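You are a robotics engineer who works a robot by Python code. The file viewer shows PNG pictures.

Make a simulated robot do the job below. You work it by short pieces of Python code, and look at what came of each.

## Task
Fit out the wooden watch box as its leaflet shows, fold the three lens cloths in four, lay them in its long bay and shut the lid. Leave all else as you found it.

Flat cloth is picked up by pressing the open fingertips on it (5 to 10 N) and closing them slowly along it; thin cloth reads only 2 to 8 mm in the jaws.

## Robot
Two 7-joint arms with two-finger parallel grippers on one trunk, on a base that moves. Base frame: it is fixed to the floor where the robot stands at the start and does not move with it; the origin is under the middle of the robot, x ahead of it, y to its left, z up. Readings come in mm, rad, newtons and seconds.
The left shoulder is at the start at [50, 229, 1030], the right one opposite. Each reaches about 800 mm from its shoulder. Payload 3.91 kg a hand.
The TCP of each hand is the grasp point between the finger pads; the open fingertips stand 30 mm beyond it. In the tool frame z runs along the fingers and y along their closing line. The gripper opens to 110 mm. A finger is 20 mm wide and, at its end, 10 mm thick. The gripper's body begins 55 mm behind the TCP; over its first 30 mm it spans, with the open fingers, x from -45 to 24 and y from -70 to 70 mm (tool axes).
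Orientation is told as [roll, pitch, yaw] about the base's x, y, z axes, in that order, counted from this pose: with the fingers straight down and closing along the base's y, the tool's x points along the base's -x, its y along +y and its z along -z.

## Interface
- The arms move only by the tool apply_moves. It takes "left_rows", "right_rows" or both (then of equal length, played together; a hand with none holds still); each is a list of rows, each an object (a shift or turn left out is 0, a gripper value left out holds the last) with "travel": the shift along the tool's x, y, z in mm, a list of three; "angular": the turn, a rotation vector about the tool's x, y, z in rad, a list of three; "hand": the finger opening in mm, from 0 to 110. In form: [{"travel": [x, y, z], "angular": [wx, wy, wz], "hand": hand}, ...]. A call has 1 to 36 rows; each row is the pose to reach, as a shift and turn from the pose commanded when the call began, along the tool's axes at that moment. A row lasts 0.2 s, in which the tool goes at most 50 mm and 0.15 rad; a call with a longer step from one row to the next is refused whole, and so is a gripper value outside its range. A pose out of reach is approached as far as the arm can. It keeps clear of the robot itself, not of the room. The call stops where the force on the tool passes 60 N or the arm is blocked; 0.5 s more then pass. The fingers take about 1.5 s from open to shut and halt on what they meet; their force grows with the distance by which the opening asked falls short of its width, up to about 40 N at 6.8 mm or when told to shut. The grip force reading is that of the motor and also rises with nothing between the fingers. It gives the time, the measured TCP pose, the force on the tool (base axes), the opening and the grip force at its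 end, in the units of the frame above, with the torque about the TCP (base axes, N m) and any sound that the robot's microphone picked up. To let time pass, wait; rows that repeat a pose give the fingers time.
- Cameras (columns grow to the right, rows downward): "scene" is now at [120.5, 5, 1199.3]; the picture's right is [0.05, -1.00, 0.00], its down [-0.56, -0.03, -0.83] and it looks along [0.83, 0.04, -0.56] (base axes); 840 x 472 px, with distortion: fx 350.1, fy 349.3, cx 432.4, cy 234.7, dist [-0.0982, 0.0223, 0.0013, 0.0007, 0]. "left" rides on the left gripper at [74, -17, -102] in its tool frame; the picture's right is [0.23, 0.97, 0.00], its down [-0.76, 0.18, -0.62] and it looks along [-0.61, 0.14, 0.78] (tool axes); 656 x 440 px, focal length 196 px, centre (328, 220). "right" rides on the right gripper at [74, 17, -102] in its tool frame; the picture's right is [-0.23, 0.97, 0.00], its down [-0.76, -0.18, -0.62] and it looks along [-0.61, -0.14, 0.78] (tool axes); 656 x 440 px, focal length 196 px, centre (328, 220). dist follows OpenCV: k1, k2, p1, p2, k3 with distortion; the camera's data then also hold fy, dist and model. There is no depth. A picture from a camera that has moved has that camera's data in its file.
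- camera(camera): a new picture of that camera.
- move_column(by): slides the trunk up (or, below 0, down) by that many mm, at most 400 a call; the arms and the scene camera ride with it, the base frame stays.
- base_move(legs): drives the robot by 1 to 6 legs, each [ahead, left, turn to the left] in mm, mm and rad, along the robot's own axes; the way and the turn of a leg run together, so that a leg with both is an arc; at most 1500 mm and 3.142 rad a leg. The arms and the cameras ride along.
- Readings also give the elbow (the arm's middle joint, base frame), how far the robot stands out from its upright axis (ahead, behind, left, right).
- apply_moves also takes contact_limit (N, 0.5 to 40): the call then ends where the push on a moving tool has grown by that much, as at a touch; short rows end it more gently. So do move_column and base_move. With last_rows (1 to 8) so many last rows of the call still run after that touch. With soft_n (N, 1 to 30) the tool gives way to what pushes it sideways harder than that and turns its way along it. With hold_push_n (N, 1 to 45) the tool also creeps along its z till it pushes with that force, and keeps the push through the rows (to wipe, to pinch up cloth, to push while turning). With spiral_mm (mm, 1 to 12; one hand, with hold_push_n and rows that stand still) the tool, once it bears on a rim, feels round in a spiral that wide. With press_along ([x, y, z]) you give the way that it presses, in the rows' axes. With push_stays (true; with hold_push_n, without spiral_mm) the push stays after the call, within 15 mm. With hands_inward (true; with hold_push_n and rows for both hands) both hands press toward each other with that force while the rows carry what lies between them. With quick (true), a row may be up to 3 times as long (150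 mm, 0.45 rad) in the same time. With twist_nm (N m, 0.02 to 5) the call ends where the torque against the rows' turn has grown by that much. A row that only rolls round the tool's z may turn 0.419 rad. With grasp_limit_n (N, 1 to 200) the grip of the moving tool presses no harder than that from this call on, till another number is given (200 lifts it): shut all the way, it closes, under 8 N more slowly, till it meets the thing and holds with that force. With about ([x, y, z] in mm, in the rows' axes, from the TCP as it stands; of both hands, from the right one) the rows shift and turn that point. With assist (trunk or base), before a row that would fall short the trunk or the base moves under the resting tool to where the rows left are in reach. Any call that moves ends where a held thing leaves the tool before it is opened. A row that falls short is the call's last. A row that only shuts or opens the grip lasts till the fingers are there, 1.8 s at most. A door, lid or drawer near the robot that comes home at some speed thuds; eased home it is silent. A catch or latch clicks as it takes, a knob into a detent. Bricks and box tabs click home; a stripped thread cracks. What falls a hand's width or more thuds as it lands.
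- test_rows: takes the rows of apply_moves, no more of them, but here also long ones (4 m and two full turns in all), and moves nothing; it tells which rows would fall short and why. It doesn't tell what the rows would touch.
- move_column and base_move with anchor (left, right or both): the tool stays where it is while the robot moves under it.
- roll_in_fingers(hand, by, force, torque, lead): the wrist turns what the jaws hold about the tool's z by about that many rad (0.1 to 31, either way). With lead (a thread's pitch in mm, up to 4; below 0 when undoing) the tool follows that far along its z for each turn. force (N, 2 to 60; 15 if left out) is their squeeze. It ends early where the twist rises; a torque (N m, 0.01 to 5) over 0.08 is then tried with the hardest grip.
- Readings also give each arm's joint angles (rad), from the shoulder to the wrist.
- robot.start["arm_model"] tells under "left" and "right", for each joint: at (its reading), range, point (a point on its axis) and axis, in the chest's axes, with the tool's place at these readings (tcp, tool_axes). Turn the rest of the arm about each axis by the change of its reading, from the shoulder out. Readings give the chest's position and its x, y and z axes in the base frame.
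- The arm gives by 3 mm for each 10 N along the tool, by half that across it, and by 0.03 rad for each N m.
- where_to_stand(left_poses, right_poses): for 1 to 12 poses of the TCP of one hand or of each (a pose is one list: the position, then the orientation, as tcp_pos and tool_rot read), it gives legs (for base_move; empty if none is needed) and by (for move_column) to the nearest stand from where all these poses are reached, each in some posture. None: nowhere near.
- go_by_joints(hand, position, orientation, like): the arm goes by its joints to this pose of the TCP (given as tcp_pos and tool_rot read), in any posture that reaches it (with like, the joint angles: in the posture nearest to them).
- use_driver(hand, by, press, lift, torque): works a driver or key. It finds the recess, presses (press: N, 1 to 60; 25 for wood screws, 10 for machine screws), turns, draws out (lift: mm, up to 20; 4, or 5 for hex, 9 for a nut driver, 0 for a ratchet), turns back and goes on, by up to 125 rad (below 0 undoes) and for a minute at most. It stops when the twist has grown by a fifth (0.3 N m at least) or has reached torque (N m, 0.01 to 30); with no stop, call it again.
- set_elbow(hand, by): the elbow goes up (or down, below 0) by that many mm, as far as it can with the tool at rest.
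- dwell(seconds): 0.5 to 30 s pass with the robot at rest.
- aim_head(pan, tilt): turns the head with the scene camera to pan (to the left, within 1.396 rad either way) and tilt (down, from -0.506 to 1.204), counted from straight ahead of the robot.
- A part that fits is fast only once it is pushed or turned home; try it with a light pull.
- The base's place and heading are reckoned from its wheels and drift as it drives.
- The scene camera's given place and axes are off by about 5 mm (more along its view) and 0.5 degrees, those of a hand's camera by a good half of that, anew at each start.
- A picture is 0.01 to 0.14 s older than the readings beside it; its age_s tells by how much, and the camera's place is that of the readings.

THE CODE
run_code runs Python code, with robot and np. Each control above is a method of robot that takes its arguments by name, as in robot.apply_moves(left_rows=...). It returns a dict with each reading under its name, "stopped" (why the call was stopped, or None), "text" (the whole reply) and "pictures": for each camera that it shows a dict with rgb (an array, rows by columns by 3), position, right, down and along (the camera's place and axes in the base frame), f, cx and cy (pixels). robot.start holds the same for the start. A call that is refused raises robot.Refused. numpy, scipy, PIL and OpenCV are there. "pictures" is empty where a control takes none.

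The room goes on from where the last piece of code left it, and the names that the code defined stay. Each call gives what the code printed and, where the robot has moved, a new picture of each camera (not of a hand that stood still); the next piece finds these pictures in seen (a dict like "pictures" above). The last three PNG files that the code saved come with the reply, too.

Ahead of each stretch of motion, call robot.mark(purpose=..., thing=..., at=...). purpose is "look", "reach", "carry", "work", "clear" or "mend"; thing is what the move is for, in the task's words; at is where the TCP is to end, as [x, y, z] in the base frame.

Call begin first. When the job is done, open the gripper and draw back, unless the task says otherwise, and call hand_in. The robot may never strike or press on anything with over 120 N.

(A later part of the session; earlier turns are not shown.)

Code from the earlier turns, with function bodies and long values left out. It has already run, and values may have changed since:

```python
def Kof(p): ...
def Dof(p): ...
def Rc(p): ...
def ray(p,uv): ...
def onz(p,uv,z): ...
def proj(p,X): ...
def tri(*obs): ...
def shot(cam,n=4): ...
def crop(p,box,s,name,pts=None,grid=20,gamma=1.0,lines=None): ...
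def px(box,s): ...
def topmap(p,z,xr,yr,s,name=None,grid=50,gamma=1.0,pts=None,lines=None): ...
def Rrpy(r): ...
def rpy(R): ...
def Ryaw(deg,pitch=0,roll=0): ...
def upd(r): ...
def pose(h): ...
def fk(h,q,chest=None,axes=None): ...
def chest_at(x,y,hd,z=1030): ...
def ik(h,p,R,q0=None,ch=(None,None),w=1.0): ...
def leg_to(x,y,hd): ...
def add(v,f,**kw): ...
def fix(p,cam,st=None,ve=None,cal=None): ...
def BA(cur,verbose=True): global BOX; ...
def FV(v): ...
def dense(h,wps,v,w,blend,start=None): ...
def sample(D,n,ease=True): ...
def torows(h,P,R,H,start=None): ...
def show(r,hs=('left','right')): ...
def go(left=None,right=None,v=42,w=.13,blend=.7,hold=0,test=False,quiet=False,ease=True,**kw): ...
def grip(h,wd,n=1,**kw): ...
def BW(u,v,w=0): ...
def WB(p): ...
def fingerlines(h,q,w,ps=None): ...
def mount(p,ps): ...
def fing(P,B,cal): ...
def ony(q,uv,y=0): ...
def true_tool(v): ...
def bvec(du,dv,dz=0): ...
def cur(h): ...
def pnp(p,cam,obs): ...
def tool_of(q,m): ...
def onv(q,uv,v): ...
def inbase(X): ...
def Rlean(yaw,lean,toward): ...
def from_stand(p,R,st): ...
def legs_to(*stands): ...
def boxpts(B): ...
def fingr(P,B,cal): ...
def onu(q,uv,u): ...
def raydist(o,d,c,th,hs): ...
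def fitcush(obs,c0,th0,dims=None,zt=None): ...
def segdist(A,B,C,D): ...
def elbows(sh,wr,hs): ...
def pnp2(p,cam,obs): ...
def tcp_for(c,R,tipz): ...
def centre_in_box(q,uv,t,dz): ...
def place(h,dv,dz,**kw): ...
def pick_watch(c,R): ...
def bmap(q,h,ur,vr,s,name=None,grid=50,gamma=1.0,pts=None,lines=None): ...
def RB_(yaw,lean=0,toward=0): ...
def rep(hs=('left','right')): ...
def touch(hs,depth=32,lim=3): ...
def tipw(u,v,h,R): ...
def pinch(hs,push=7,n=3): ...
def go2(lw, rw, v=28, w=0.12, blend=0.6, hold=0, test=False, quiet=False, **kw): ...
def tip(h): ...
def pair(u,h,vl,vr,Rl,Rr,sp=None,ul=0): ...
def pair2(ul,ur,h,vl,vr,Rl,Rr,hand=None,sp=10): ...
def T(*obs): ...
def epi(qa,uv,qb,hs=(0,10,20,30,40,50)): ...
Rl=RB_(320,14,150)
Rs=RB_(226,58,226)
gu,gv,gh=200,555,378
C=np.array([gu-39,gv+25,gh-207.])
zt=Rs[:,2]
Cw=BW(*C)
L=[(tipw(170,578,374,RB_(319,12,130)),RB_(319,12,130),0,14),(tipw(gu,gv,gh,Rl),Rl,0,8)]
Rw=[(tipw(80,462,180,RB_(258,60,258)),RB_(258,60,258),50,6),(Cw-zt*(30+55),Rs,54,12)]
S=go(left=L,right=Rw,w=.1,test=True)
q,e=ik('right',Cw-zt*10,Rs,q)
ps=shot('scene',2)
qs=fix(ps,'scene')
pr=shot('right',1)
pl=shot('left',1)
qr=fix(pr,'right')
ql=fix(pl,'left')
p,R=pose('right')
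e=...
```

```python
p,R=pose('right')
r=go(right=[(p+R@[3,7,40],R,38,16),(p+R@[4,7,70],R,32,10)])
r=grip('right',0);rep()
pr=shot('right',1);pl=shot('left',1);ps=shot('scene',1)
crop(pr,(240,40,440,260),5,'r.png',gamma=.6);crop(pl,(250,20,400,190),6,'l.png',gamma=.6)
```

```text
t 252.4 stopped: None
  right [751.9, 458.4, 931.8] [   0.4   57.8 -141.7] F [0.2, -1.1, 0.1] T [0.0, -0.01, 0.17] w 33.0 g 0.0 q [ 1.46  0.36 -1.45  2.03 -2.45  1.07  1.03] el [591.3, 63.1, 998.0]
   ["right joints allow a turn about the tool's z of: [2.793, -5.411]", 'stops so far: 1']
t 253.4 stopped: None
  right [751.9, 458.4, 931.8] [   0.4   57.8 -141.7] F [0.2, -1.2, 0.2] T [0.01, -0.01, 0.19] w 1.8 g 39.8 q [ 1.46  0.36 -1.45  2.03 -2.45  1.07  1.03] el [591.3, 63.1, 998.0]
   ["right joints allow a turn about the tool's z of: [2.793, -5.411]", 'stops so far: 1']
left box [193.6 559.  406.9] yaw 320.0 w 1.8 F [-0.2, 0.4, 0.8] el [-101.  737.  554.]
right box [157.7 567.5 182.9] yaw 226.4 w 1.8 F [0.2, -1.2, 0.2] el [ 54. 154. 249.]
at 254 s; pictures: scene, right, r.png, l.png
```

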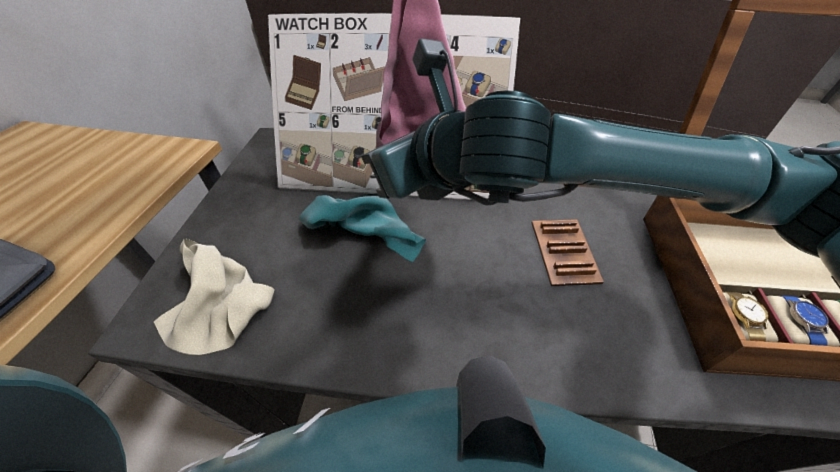

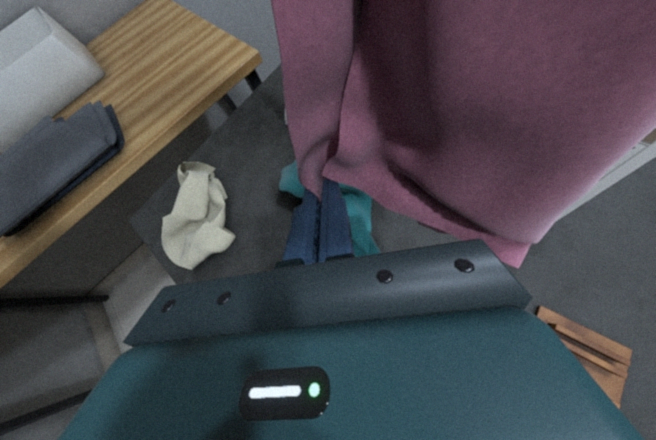

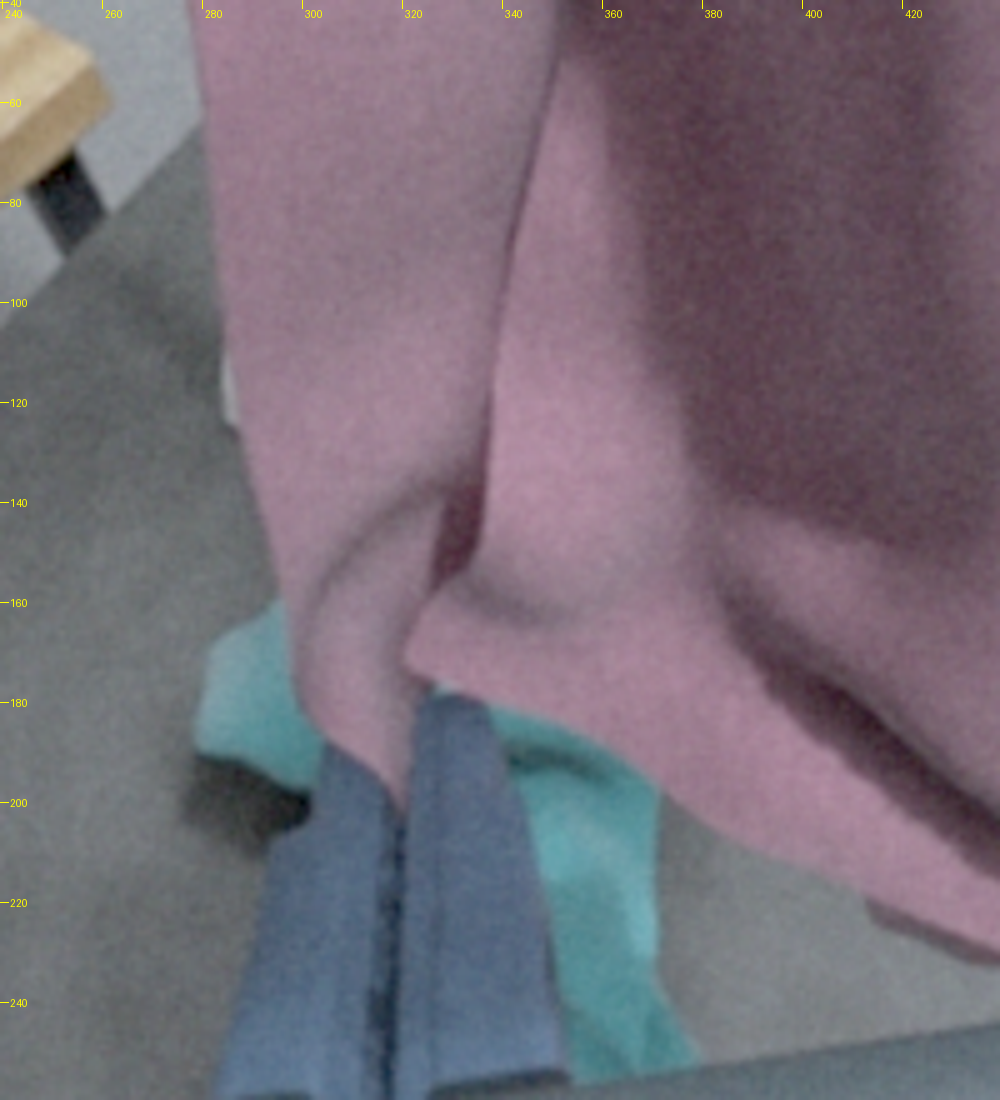

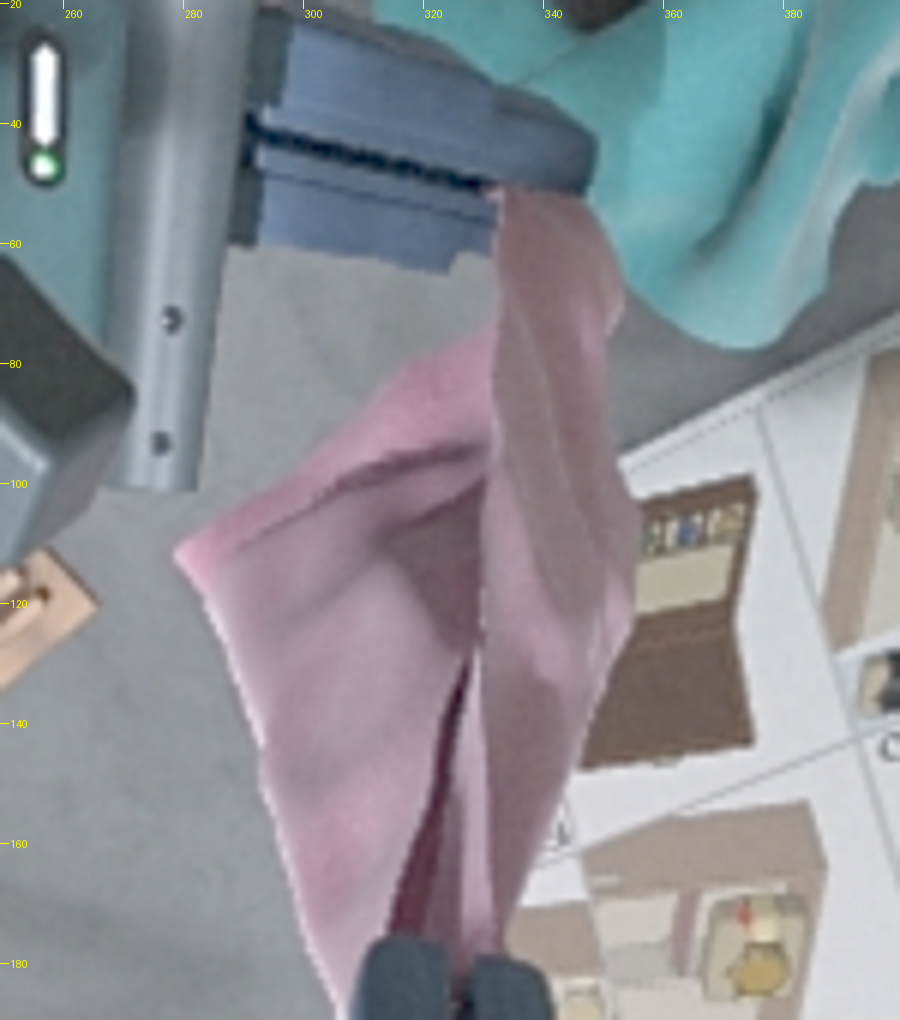

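```python
print(tip('left'),tip('right'))
def arc(M0,M1,specs):
    lw=[];rw=[]
    for t,phi,az,d,Rl_,Rr_ in specs:
        M=np.array(M0)*(1-t)+np.array(M1)*t;ph,a=np.radians([phi,az])
        D=d/2*np.array([np.cos(ph)*np.cos(a),np.cos(ph)*np.sin(a),-np.sin(ph)])
        lw.append((tipw(*(M-D),Rl_),Rl_));rw.append((tipw(*(M+D),Rr_),Rr_))
    return lw,rw
M0=(tip('left')+tip('right'))/2
lw,rw=arc(M0,(115,565,300),[(.25,66,205,205,RB_(316,13,120),RB_(228,50,228)),(.5,45,222,202,RB_(312,12,95),RB_(231,40,231)),(.75,22,230,202,RB_(308,12,75),RB_(234,28,234)),(1,0,235,203,RB_(305,12,60),RB_(236,15,236))])
S=go2(lw,rw,v=24,test=True)
for h in('left','right'):
  q=None
  for i in list(range(0,len(S[h][0]),3))+[-1]:
    q,e=ik(h,S[h][0][i],S[h][1][i],q);print(h,i,WB(S[h][0][i]+30*S[h][1][i][:,2]).round(),q.round(2),round(e,1),WB(fk(h,q)[0][3]).round())
```

```text
[199.91  555.404 377.77 ] [175.337 585.693 166.895]
11 rows; every row is in reach
left 0 [202. 562. 377.] [ 2.71  0.17 -2.47  1.24 -0.38  1.4   2.98] 0.0 [-98. 742. 552.]
left 3 [206. 598. 367.] [ 2.63  0.26 -2.47  1.18 -0.36  1.5   2.83] 0.0 [-79. 770. 536.]
left 6 [198. 629. 341.] [ 2.58  0.34 -2.48  1.21 -0.38  1.56  2.71] 0.0 [-71. 792. 524.]
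left 9 [177. 646. 305.] [ 2.59  0.4  -2.5   1.35 -0.41  1.53  2.65] 0.0 [-75. 813. 518.]
left -1 [173. 648. 300.] [ 2.59  0.41 -2.5   1.37 -0.42  1.52  2.65] 0.0 [-76. 815. 517.]
right 0 [167. 578. 171.] [ 1.48  0.38 -1.44  2.06 -2.4   1.09  1.02] 0.0 [ 52. 148. 256.]
right 3 [119. 540. 197.] [ 1.6   0.45 -1.35  2.17 -2.04  1.24  0.93] 0.0 [ 45. 126. 293.]
right 6 [ 83. 505. 239.] [ 1.74  0.45 -1.21  2.11 -1.62  1.45  0.78] 0.0 [ 40. 125. 334.]
right 9 [ 60. 484. 292.] [ 1.89  0.34 -1.14  1.88 -1.29  1.73  0.67] 0.0 [ 39. 156. 380.]
right -1 [ 57. 482. 300.] [ 1.91  0.32 -1.14  1.84 -1.26  1.77  0.65] 0.0 [ 38. 162. 387.]
at 254 s; pictures: scene
```

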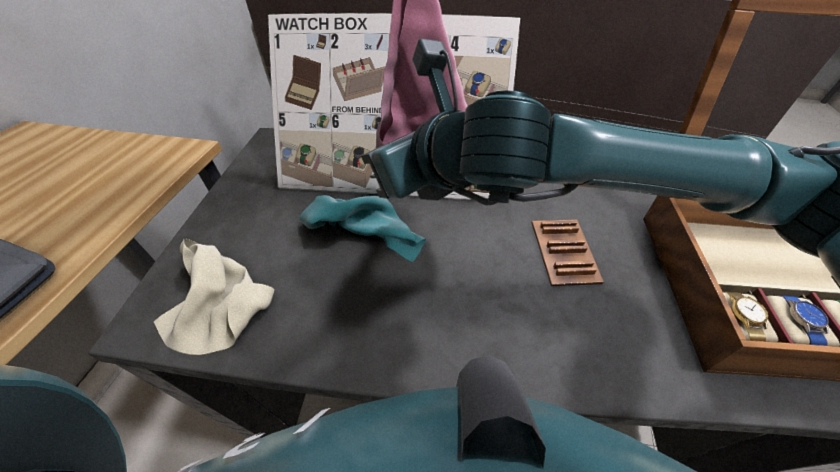

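```python
lw,rw=arc(M0,(110,560,315),[(.25,66,205,205,RB_(320,13,120),RB_(228,50,228)),(.5,45,222,203,RB_(320,12,95),RB_(231,40,231)),(.75,22,230,203,RB_(320,12,75),RB_(234,28,234)),(1,0,235,205,RB_(320,12,60),RB_(236,15,236))])
robot.mark(purpose='work',thing='pink lens cloth',at=[float(x) for x in rw[-1][0]])
r=go2(lw,rw,v=19,hold=2);rep()
pr=shot('right',1);ps=shot('scene',1);pl=shot('left',1);qr=fix(pr,'right');qs=fix(ps,'scene');ql=fix(pl,'left')
crop(ps,(240,0,520,330),4,'s.png',gamma=.6);crop(pr,(180,0,480,260),4,'r.png',gamma=.6);crop(pl,(150,0,450,260),4,'l.png',gamma=.6)
```

```text
t 257.5 stopped: None
  left [777.2, 538.1, 1093.0] [-11.9  -2.  -47.5] F [0.1, 0.3, 1.0] T [-0.03, -0.02, -0.02] w 1.8 g 39.9 q [ 2.58  0.44 -2.43  1.35 -0.46  1.57  2.96] el [555.8, 742.0, 1263.0]
  right [627.2, 376.8, 1093.1] [   0.2   15.2 -132.1] F [0.6, -0.3, 0.5] T [-0.02, 0.09, 0.0] w 1.8 g 39.5 q [ 1.98  0.35 -1.16  1.83 -1.19  1.75  0.65] el [565.1, 66.9, 1153.9]
   ["left joints allow a turn about the tool's z of: [6.283, 0.0]", "right joints allow a turn about the tool's z of: [2.967, -3.665]", 'stops so far: 1']
left box [171.5 649.9 344.1] yaw 320.6 w 1.8 F [0.1, 0.3, 1.0] el [-76. 821. 514.]
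right box [ 45.6 469.2 344.2] yaw 235.9 w 1.8 F [0.6, -0.3, 0.5] el [ 28. 154. 405.]
at 258 s; pictures: scene, right, left, s.png, r.png, l.png
```

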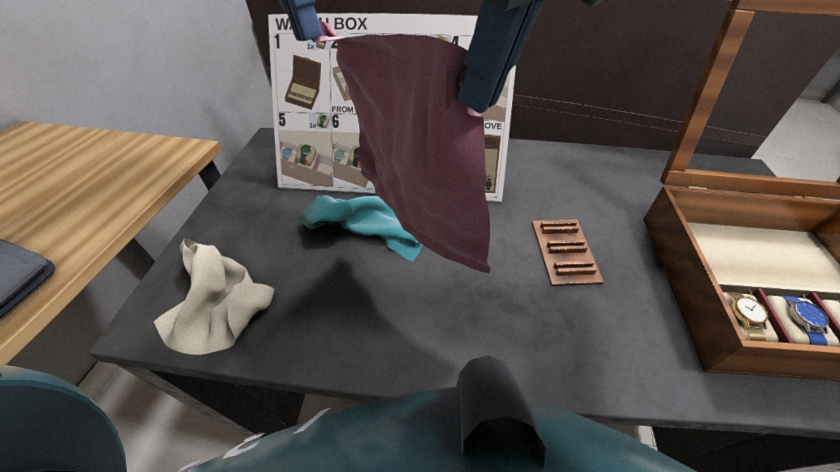

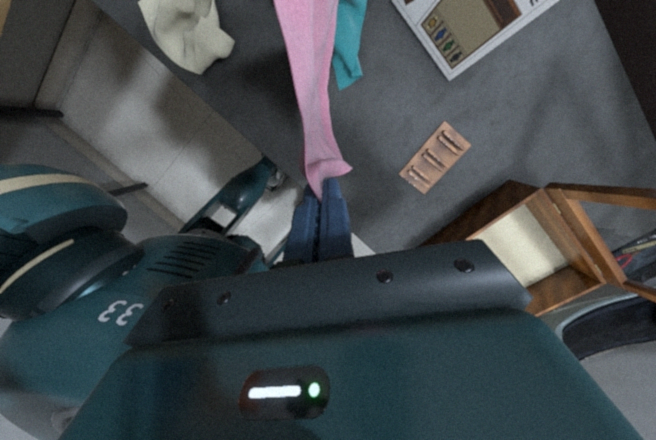

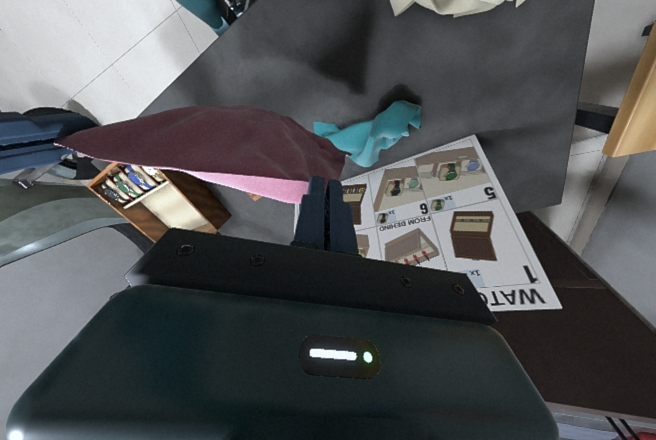

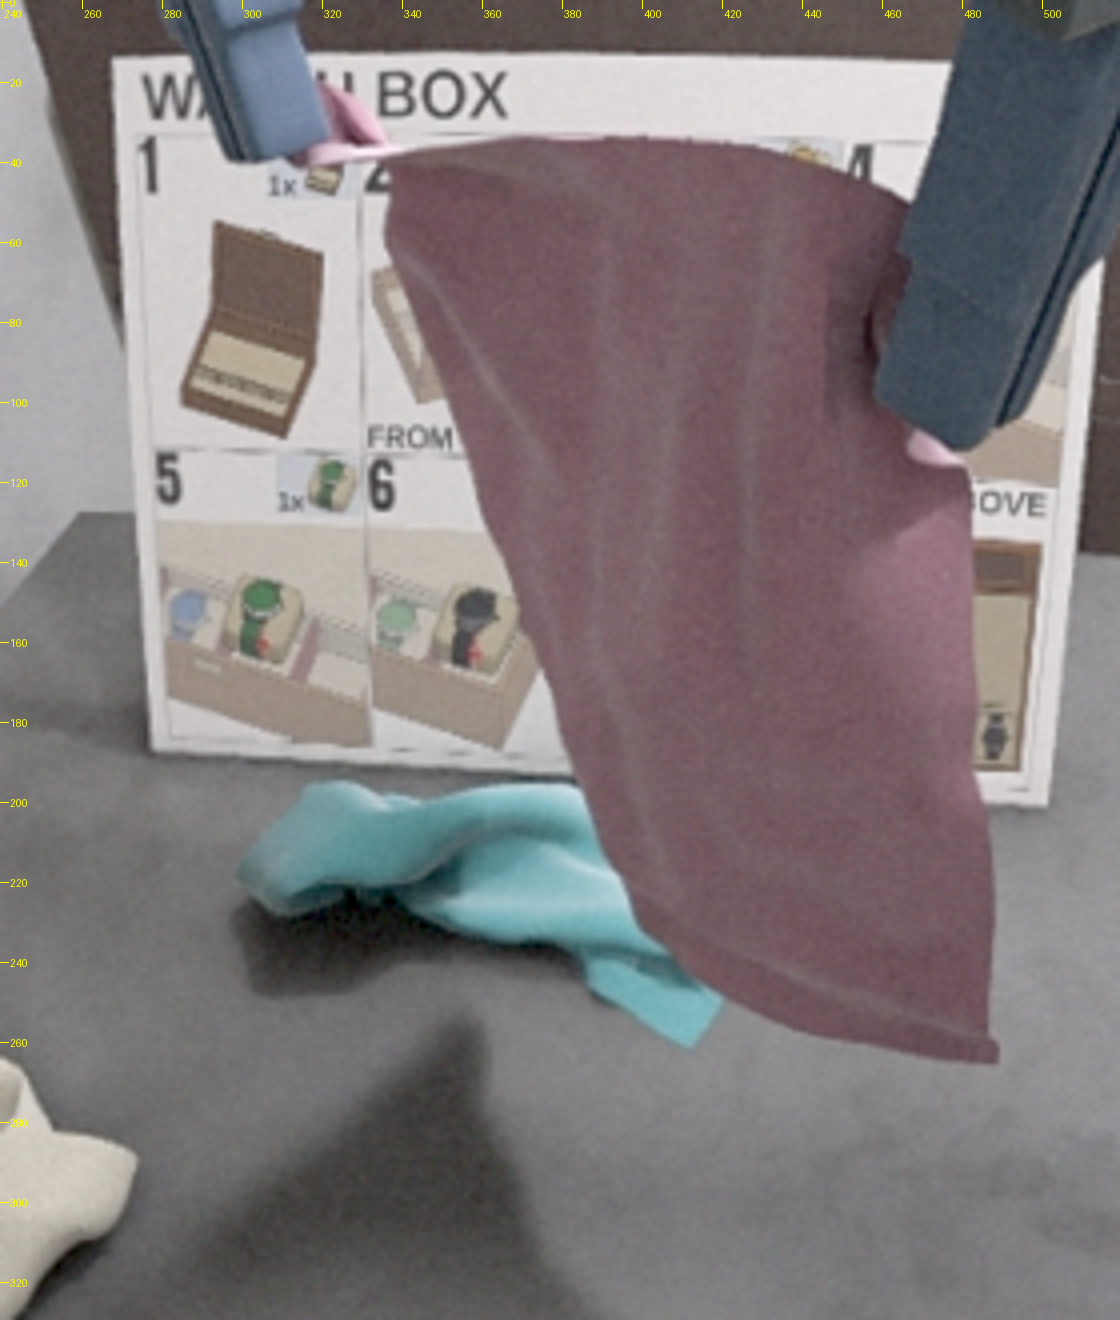

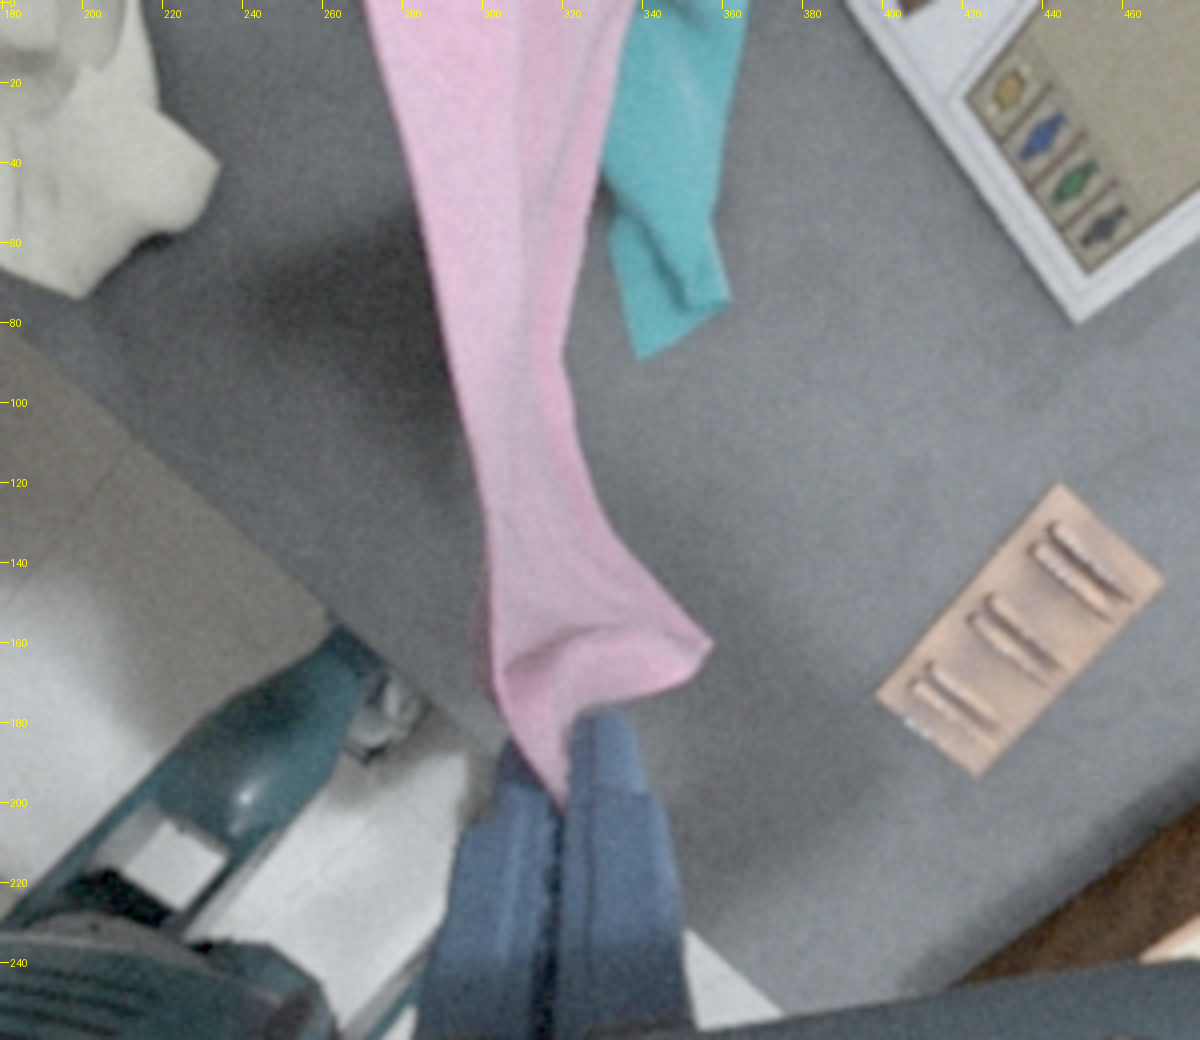

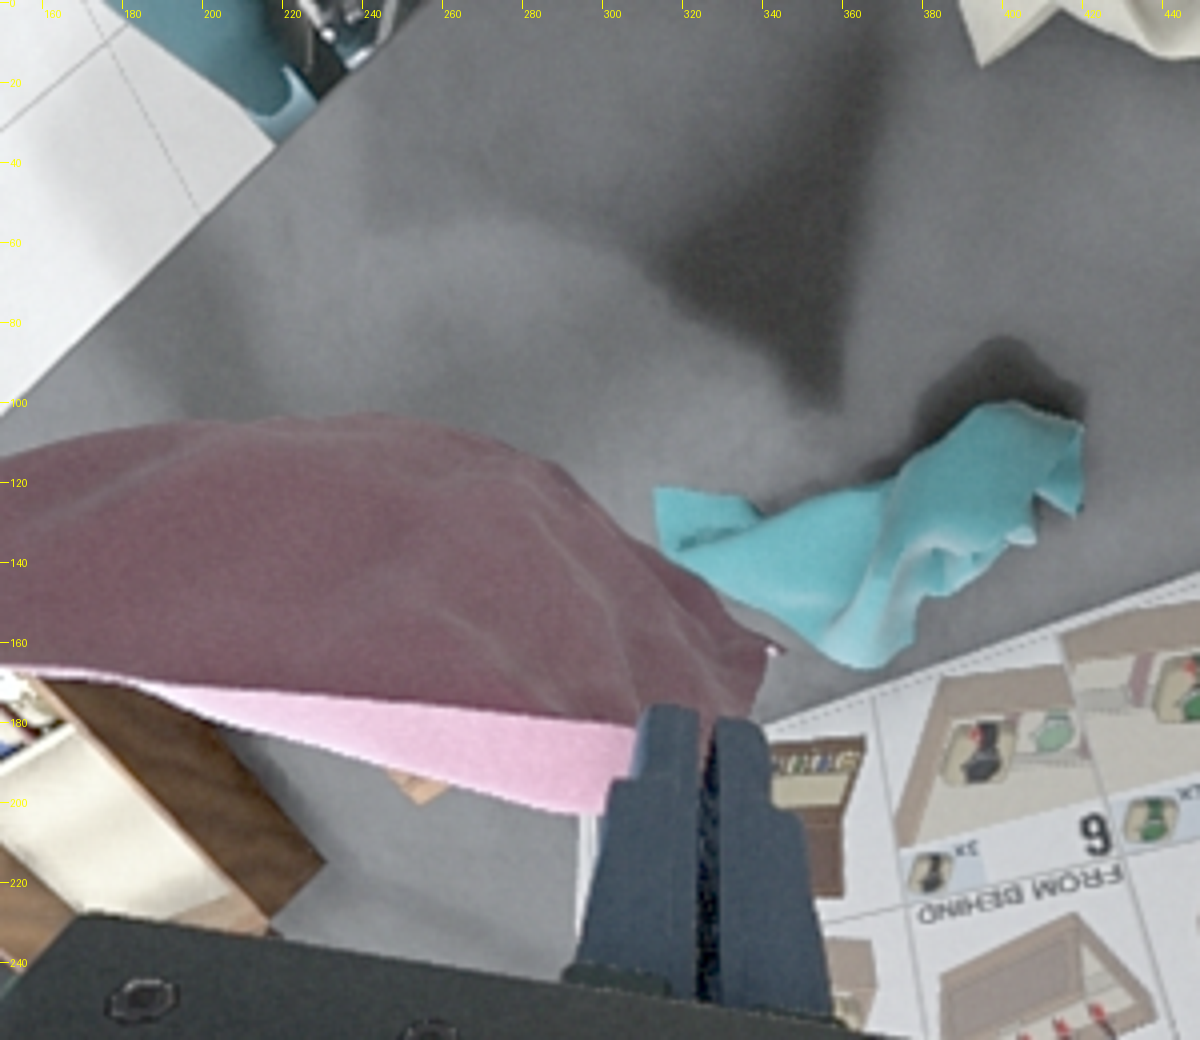

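```python
pr=shot('right',1);ps=shot('scene',1);pl=shot('left',1);qr=fix(pr,'right');qs=fix(ps,'scene');ql=fix(pl,'left')
A_=tip('left');B_=tip('right');print(A_,B_)
ideal=[BW(*A_),BW(*B_),BW(*(B_-[0,0,222])),BW(*(A_-[0,0,222])),BW(*A_)]
crop(ps,(280,0,520,300),4.5,'s.png',gamma=.6,lines=[proj(qs,ideal)]);crop(pl,(20,60,420,240),4,'l.png',gamma=.6,lines=[proj(ql,ideal)])
```

```text
[168.407 644.486 314.741] [ 50.102 475.658 315.223]
at 259 s; pictures: s.png, l.png
```

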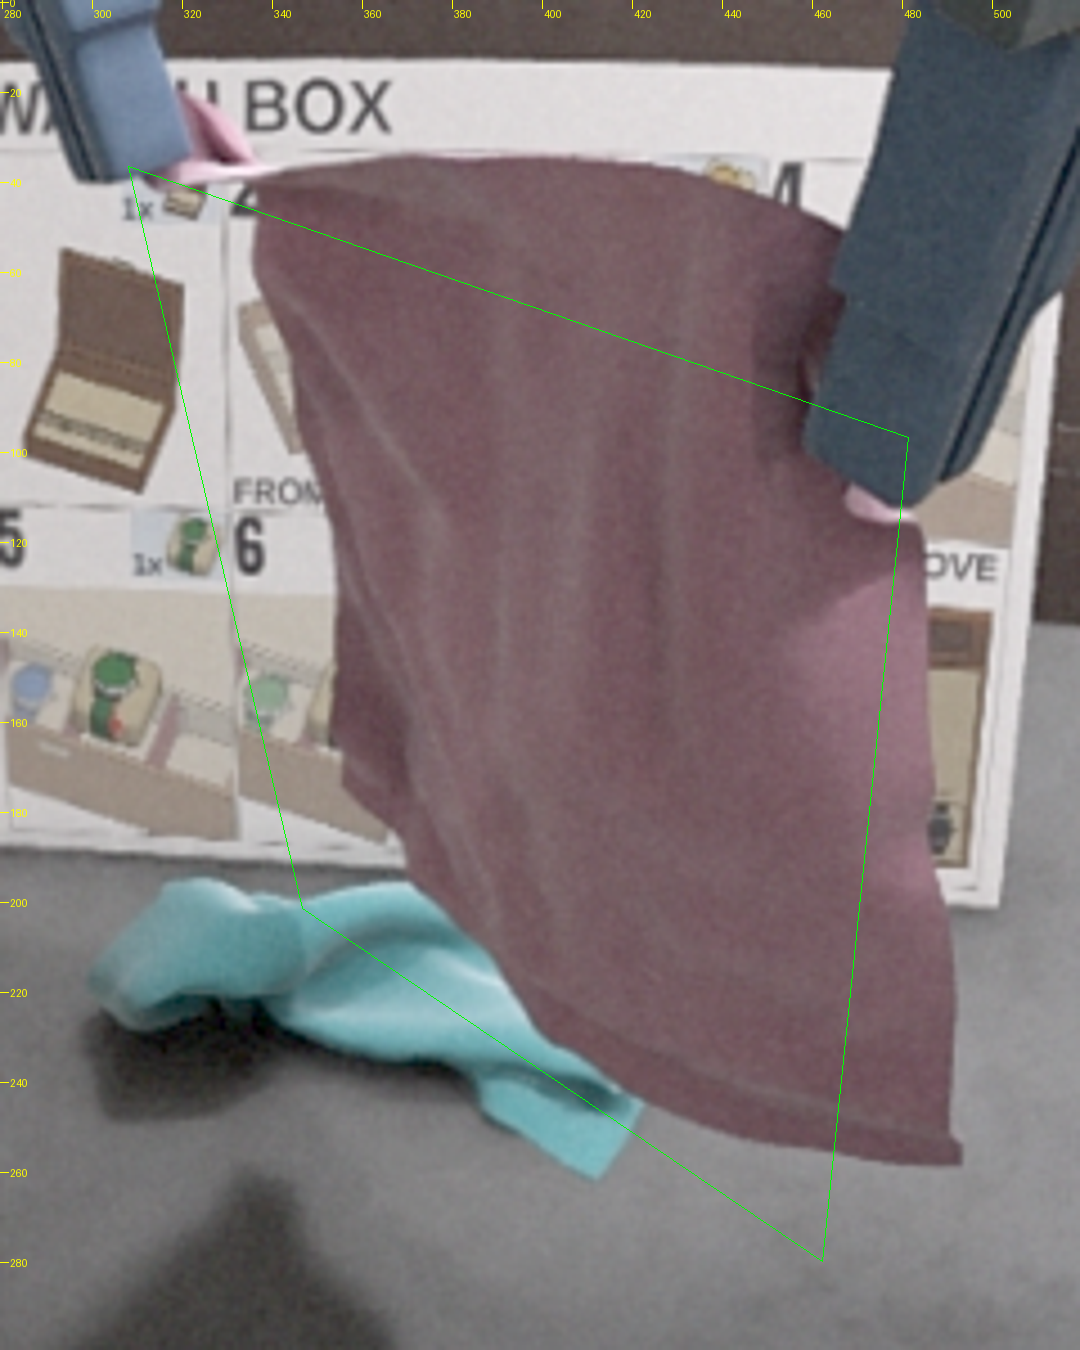

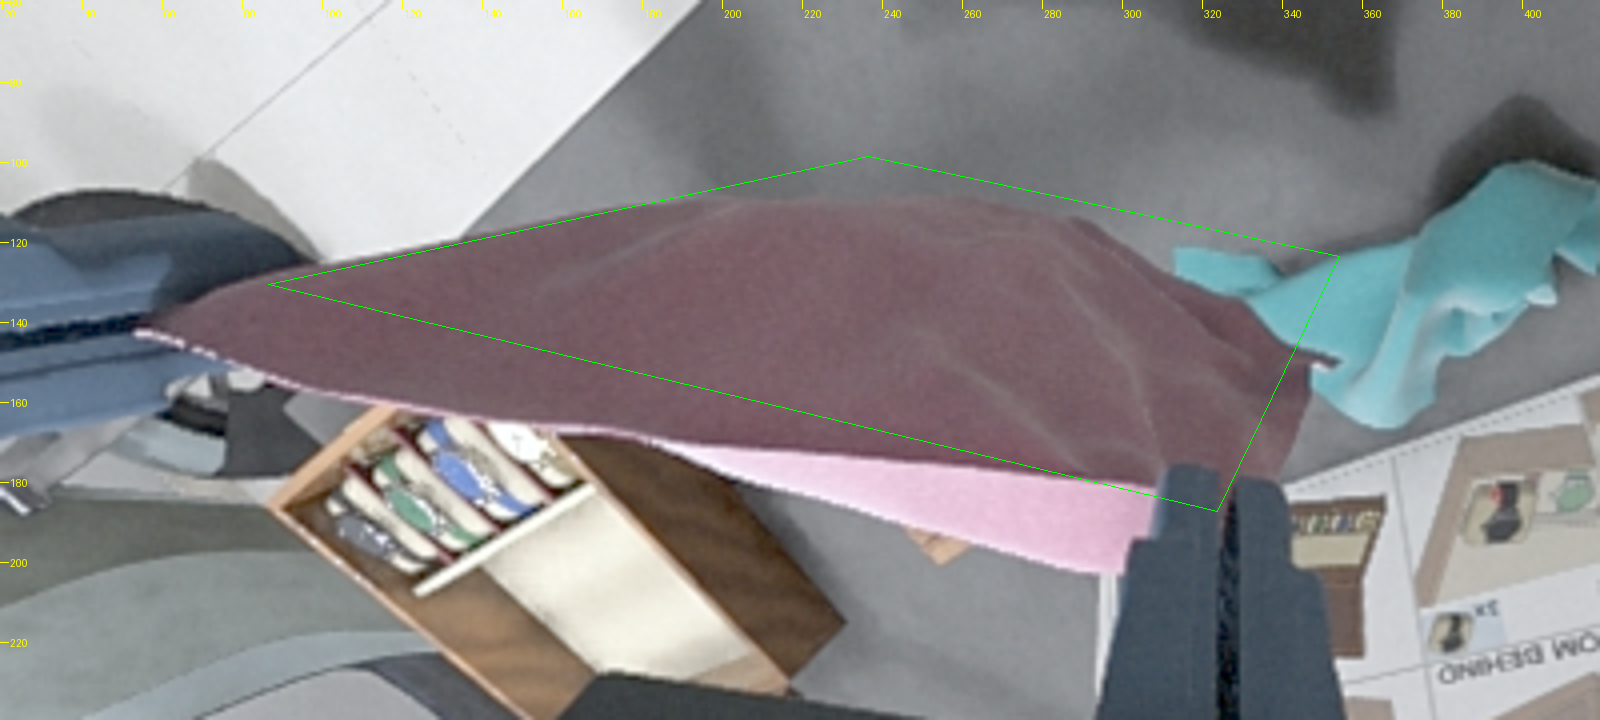

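```python
Rr=RB_(270,4,-90);Rl=RB_(278,55,98)
lw=[(tipw(135,648,265,RB_(302,30,85)),RB_(302,30,85),0),(tipw(92,622,195,Rl),Rl,0)]
rw=[(tipw(56,492,345,RB_(252,10,250)),RB_(252,10,250)),(tipw(66,525,370,Rr),Rr)]
S=go2(lw,rw,v=19,test=True)
for h in('left','right'):
  q=None
  for i in list(range(0,len(S[h][0]),3))+[-1]:
    q,e=ik(h,S[h][0][i],S[h][1][i],q);print(h,i,WB(S[h][0][i]+30*S[h][1][i][:,2]).round(),q.round(2),round(e,1),WB(fk(h,q)[0][3]).round())
print([round(float(np.linalg.norm(a+30*A[:,2]-b-30*B[:,2]))) for a,A,b,B in zip(S['left'][0],S['left'][1],S['right'][0],S['right'][1])])
```

```text
11 rows; every row is in reach
left 0 [164. 644. 308.] [ 2.59  0.49 -2.42  1.41 -0.46  1.52  2.93] 0.0 [-81. 835. 510.]
left 3 [140. 647. 272.] [ 2.58  0.77 -2.38  1.69 -0.49  1.3   2.72] 0.0 [-105.  907.  469.]
left 6 [117. 636. 234.] [ 2.54  1.03 -2.36  1.95 -0.57  1.04  2.5 ] 0.0 [-133.  960.  413.]
left 9 [ 95. 624. 200.] [ 2.42  1.25 -2.35  2.13 -0.61  0.82  2.18] 0.0 [-158.  992.  354.]
left -1 [ 92. 622. 195.] [ 2.39  1.28 -2.35  2.15 -0.6   0.8   2.12] 0.0 [-161.  995.  346.]
right 0 [ 52. 478. 319.] [ 1.98  0.33 -1.16  1.8  -1.18  1.77  0.6 ] 0.0 [ 29. 159. 406.]
right 3 [ 55. 490. 341.] [ 2.    0.24 -1.14  1.63 -1.15  1.86  0.36] 0.0 [ 32. 187. 415.]
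right 6 [ 60. 506. 356.] [ 2.03  0.14 -1.13  1.47 -1.14  1.94  0.15] 0.0 [ 32. 219. 424.]
right 9 [ 65. 523. 368.] [ 2.08  0.05 -1.17  1.32 -1.12  1.99 -0.06] 0.0 [ 25. 248. 438.]
right -1 [ 66. 525. 370.] [ 2.09  0.03 -1.18  1.29 -1.11  1.99 -0.09] 0.0 [ 23. 251. 442.]
[201, 196, 193, 191, 190, 187, 187, 189, 194, 199, 202]
at 259 s; pictures: scene
```

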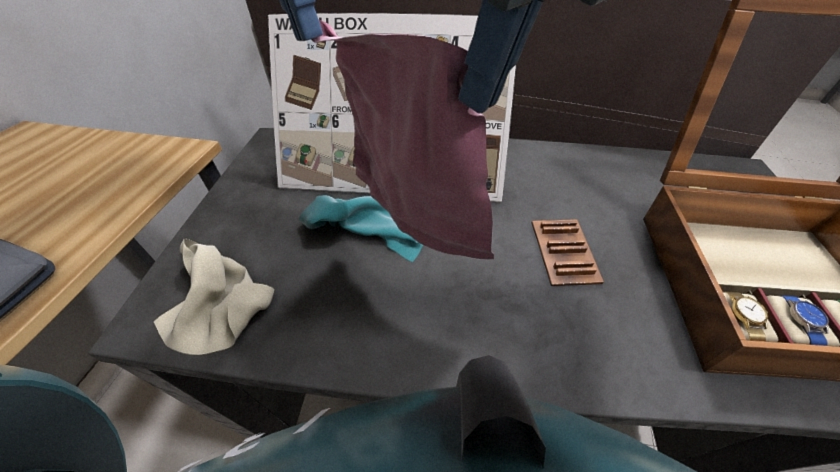

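```python
Rr=RB_(270,14,-90);Rl=RB_(278,55,98)
lw=[(tipw(130,645,278,RB_(302,30,85)),RB_(302,30,85),0),(tipw(88,618,212,Rl),Rl,0),(tipw(86,618,206,Rl),Rl,30,4),(tipw(84,665,212,Rl),Rl,46,14)]
rw=[(tipw(56,492,355,RB_(252,14,250)),RB_(252,14,250)),(tipw(66,525,382,Rr),Rr),(tipw(66,527,382,Rr),Rr),(tipw(66,535,378,Rr),Rr)]
robot.mark(purpose='mend',thing='pink lens cloth',at=[float(x) for x in lw[-1][0]])
S=go2(lw,rw,v=19,test=True)
```

```text
17 rows; every row is in reach
at 259 s; pictures: scene
```

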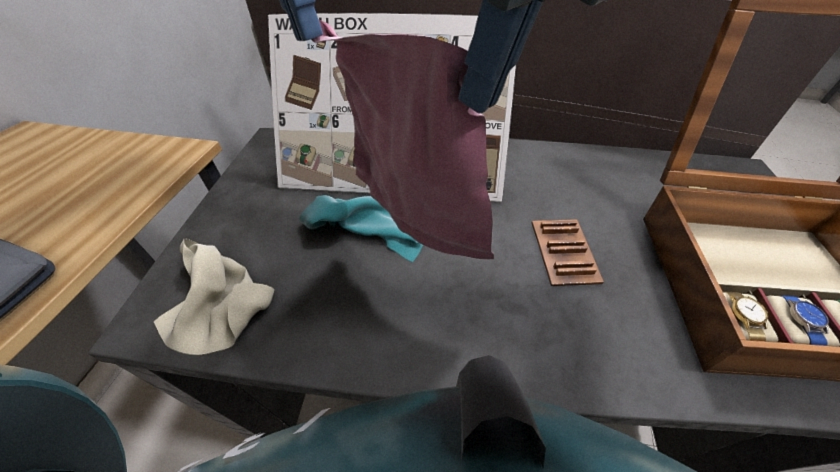

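```python
r=go2(lw,rw,v=19,hold=3);rep()
pr=shot('right',1);ps=shot('scene',1);pl=shot('left',1);qr=fix(pr,'right');qs=fix(ps,'scene');ql=fix(pl,'left')
crop(ps,(250,0,520,330),4,'s.png',gamma=.6);crop(pr,(200,0,460,220),4.5,'r.png',gamma=.6);crop(pl,(180,0,480,260),4,'l.png',gamma=.6)
```

```text
t 263.2 stopped: None
  left [692.2, 589.8, 978.3] [  0.1 -54.8 -89.8] F [-0.8, -0.1, 0.3] T [0.06, -0.03, 0.14] w 46.2 g 0.1 q [ 2.28  1.45 -2.12  2.11 -0.68  1.01  2.18] el [466.9, 943.0, 1057.1]
  right [654.9, 431.7, 1155.6] [  0.3  14.  -98.1] F [0.1, -0.3, -0.1] T [0.0, 0.03, -0.02] w 1.8 g 39.5 q [ 2.13  0.14 -1.24  1.37 -1.02  1.78 -0.11] el [563.0, 134.1, 1200.0]
   ["left joints allow a turn about the tool's z of: [5.236, -0.873]", "right joints allow a turn about the tool's z of: [3.84, -2.967]", 'stops so far: 1']
left box [ 80.1 689.2 229.4] yaw 278.2 w 46.2 F [-0.8, -0.1, 0.3] el [-192. 1007.  308.]
right box [ 65.4 527.4 406.7] yaw 270.0 w 1.8 F [0.1, -0.3, -0.1] el [ 16. 220. 451.]
at 264 s; pictures: scene, right, left, s.png, r.png, l.png
```

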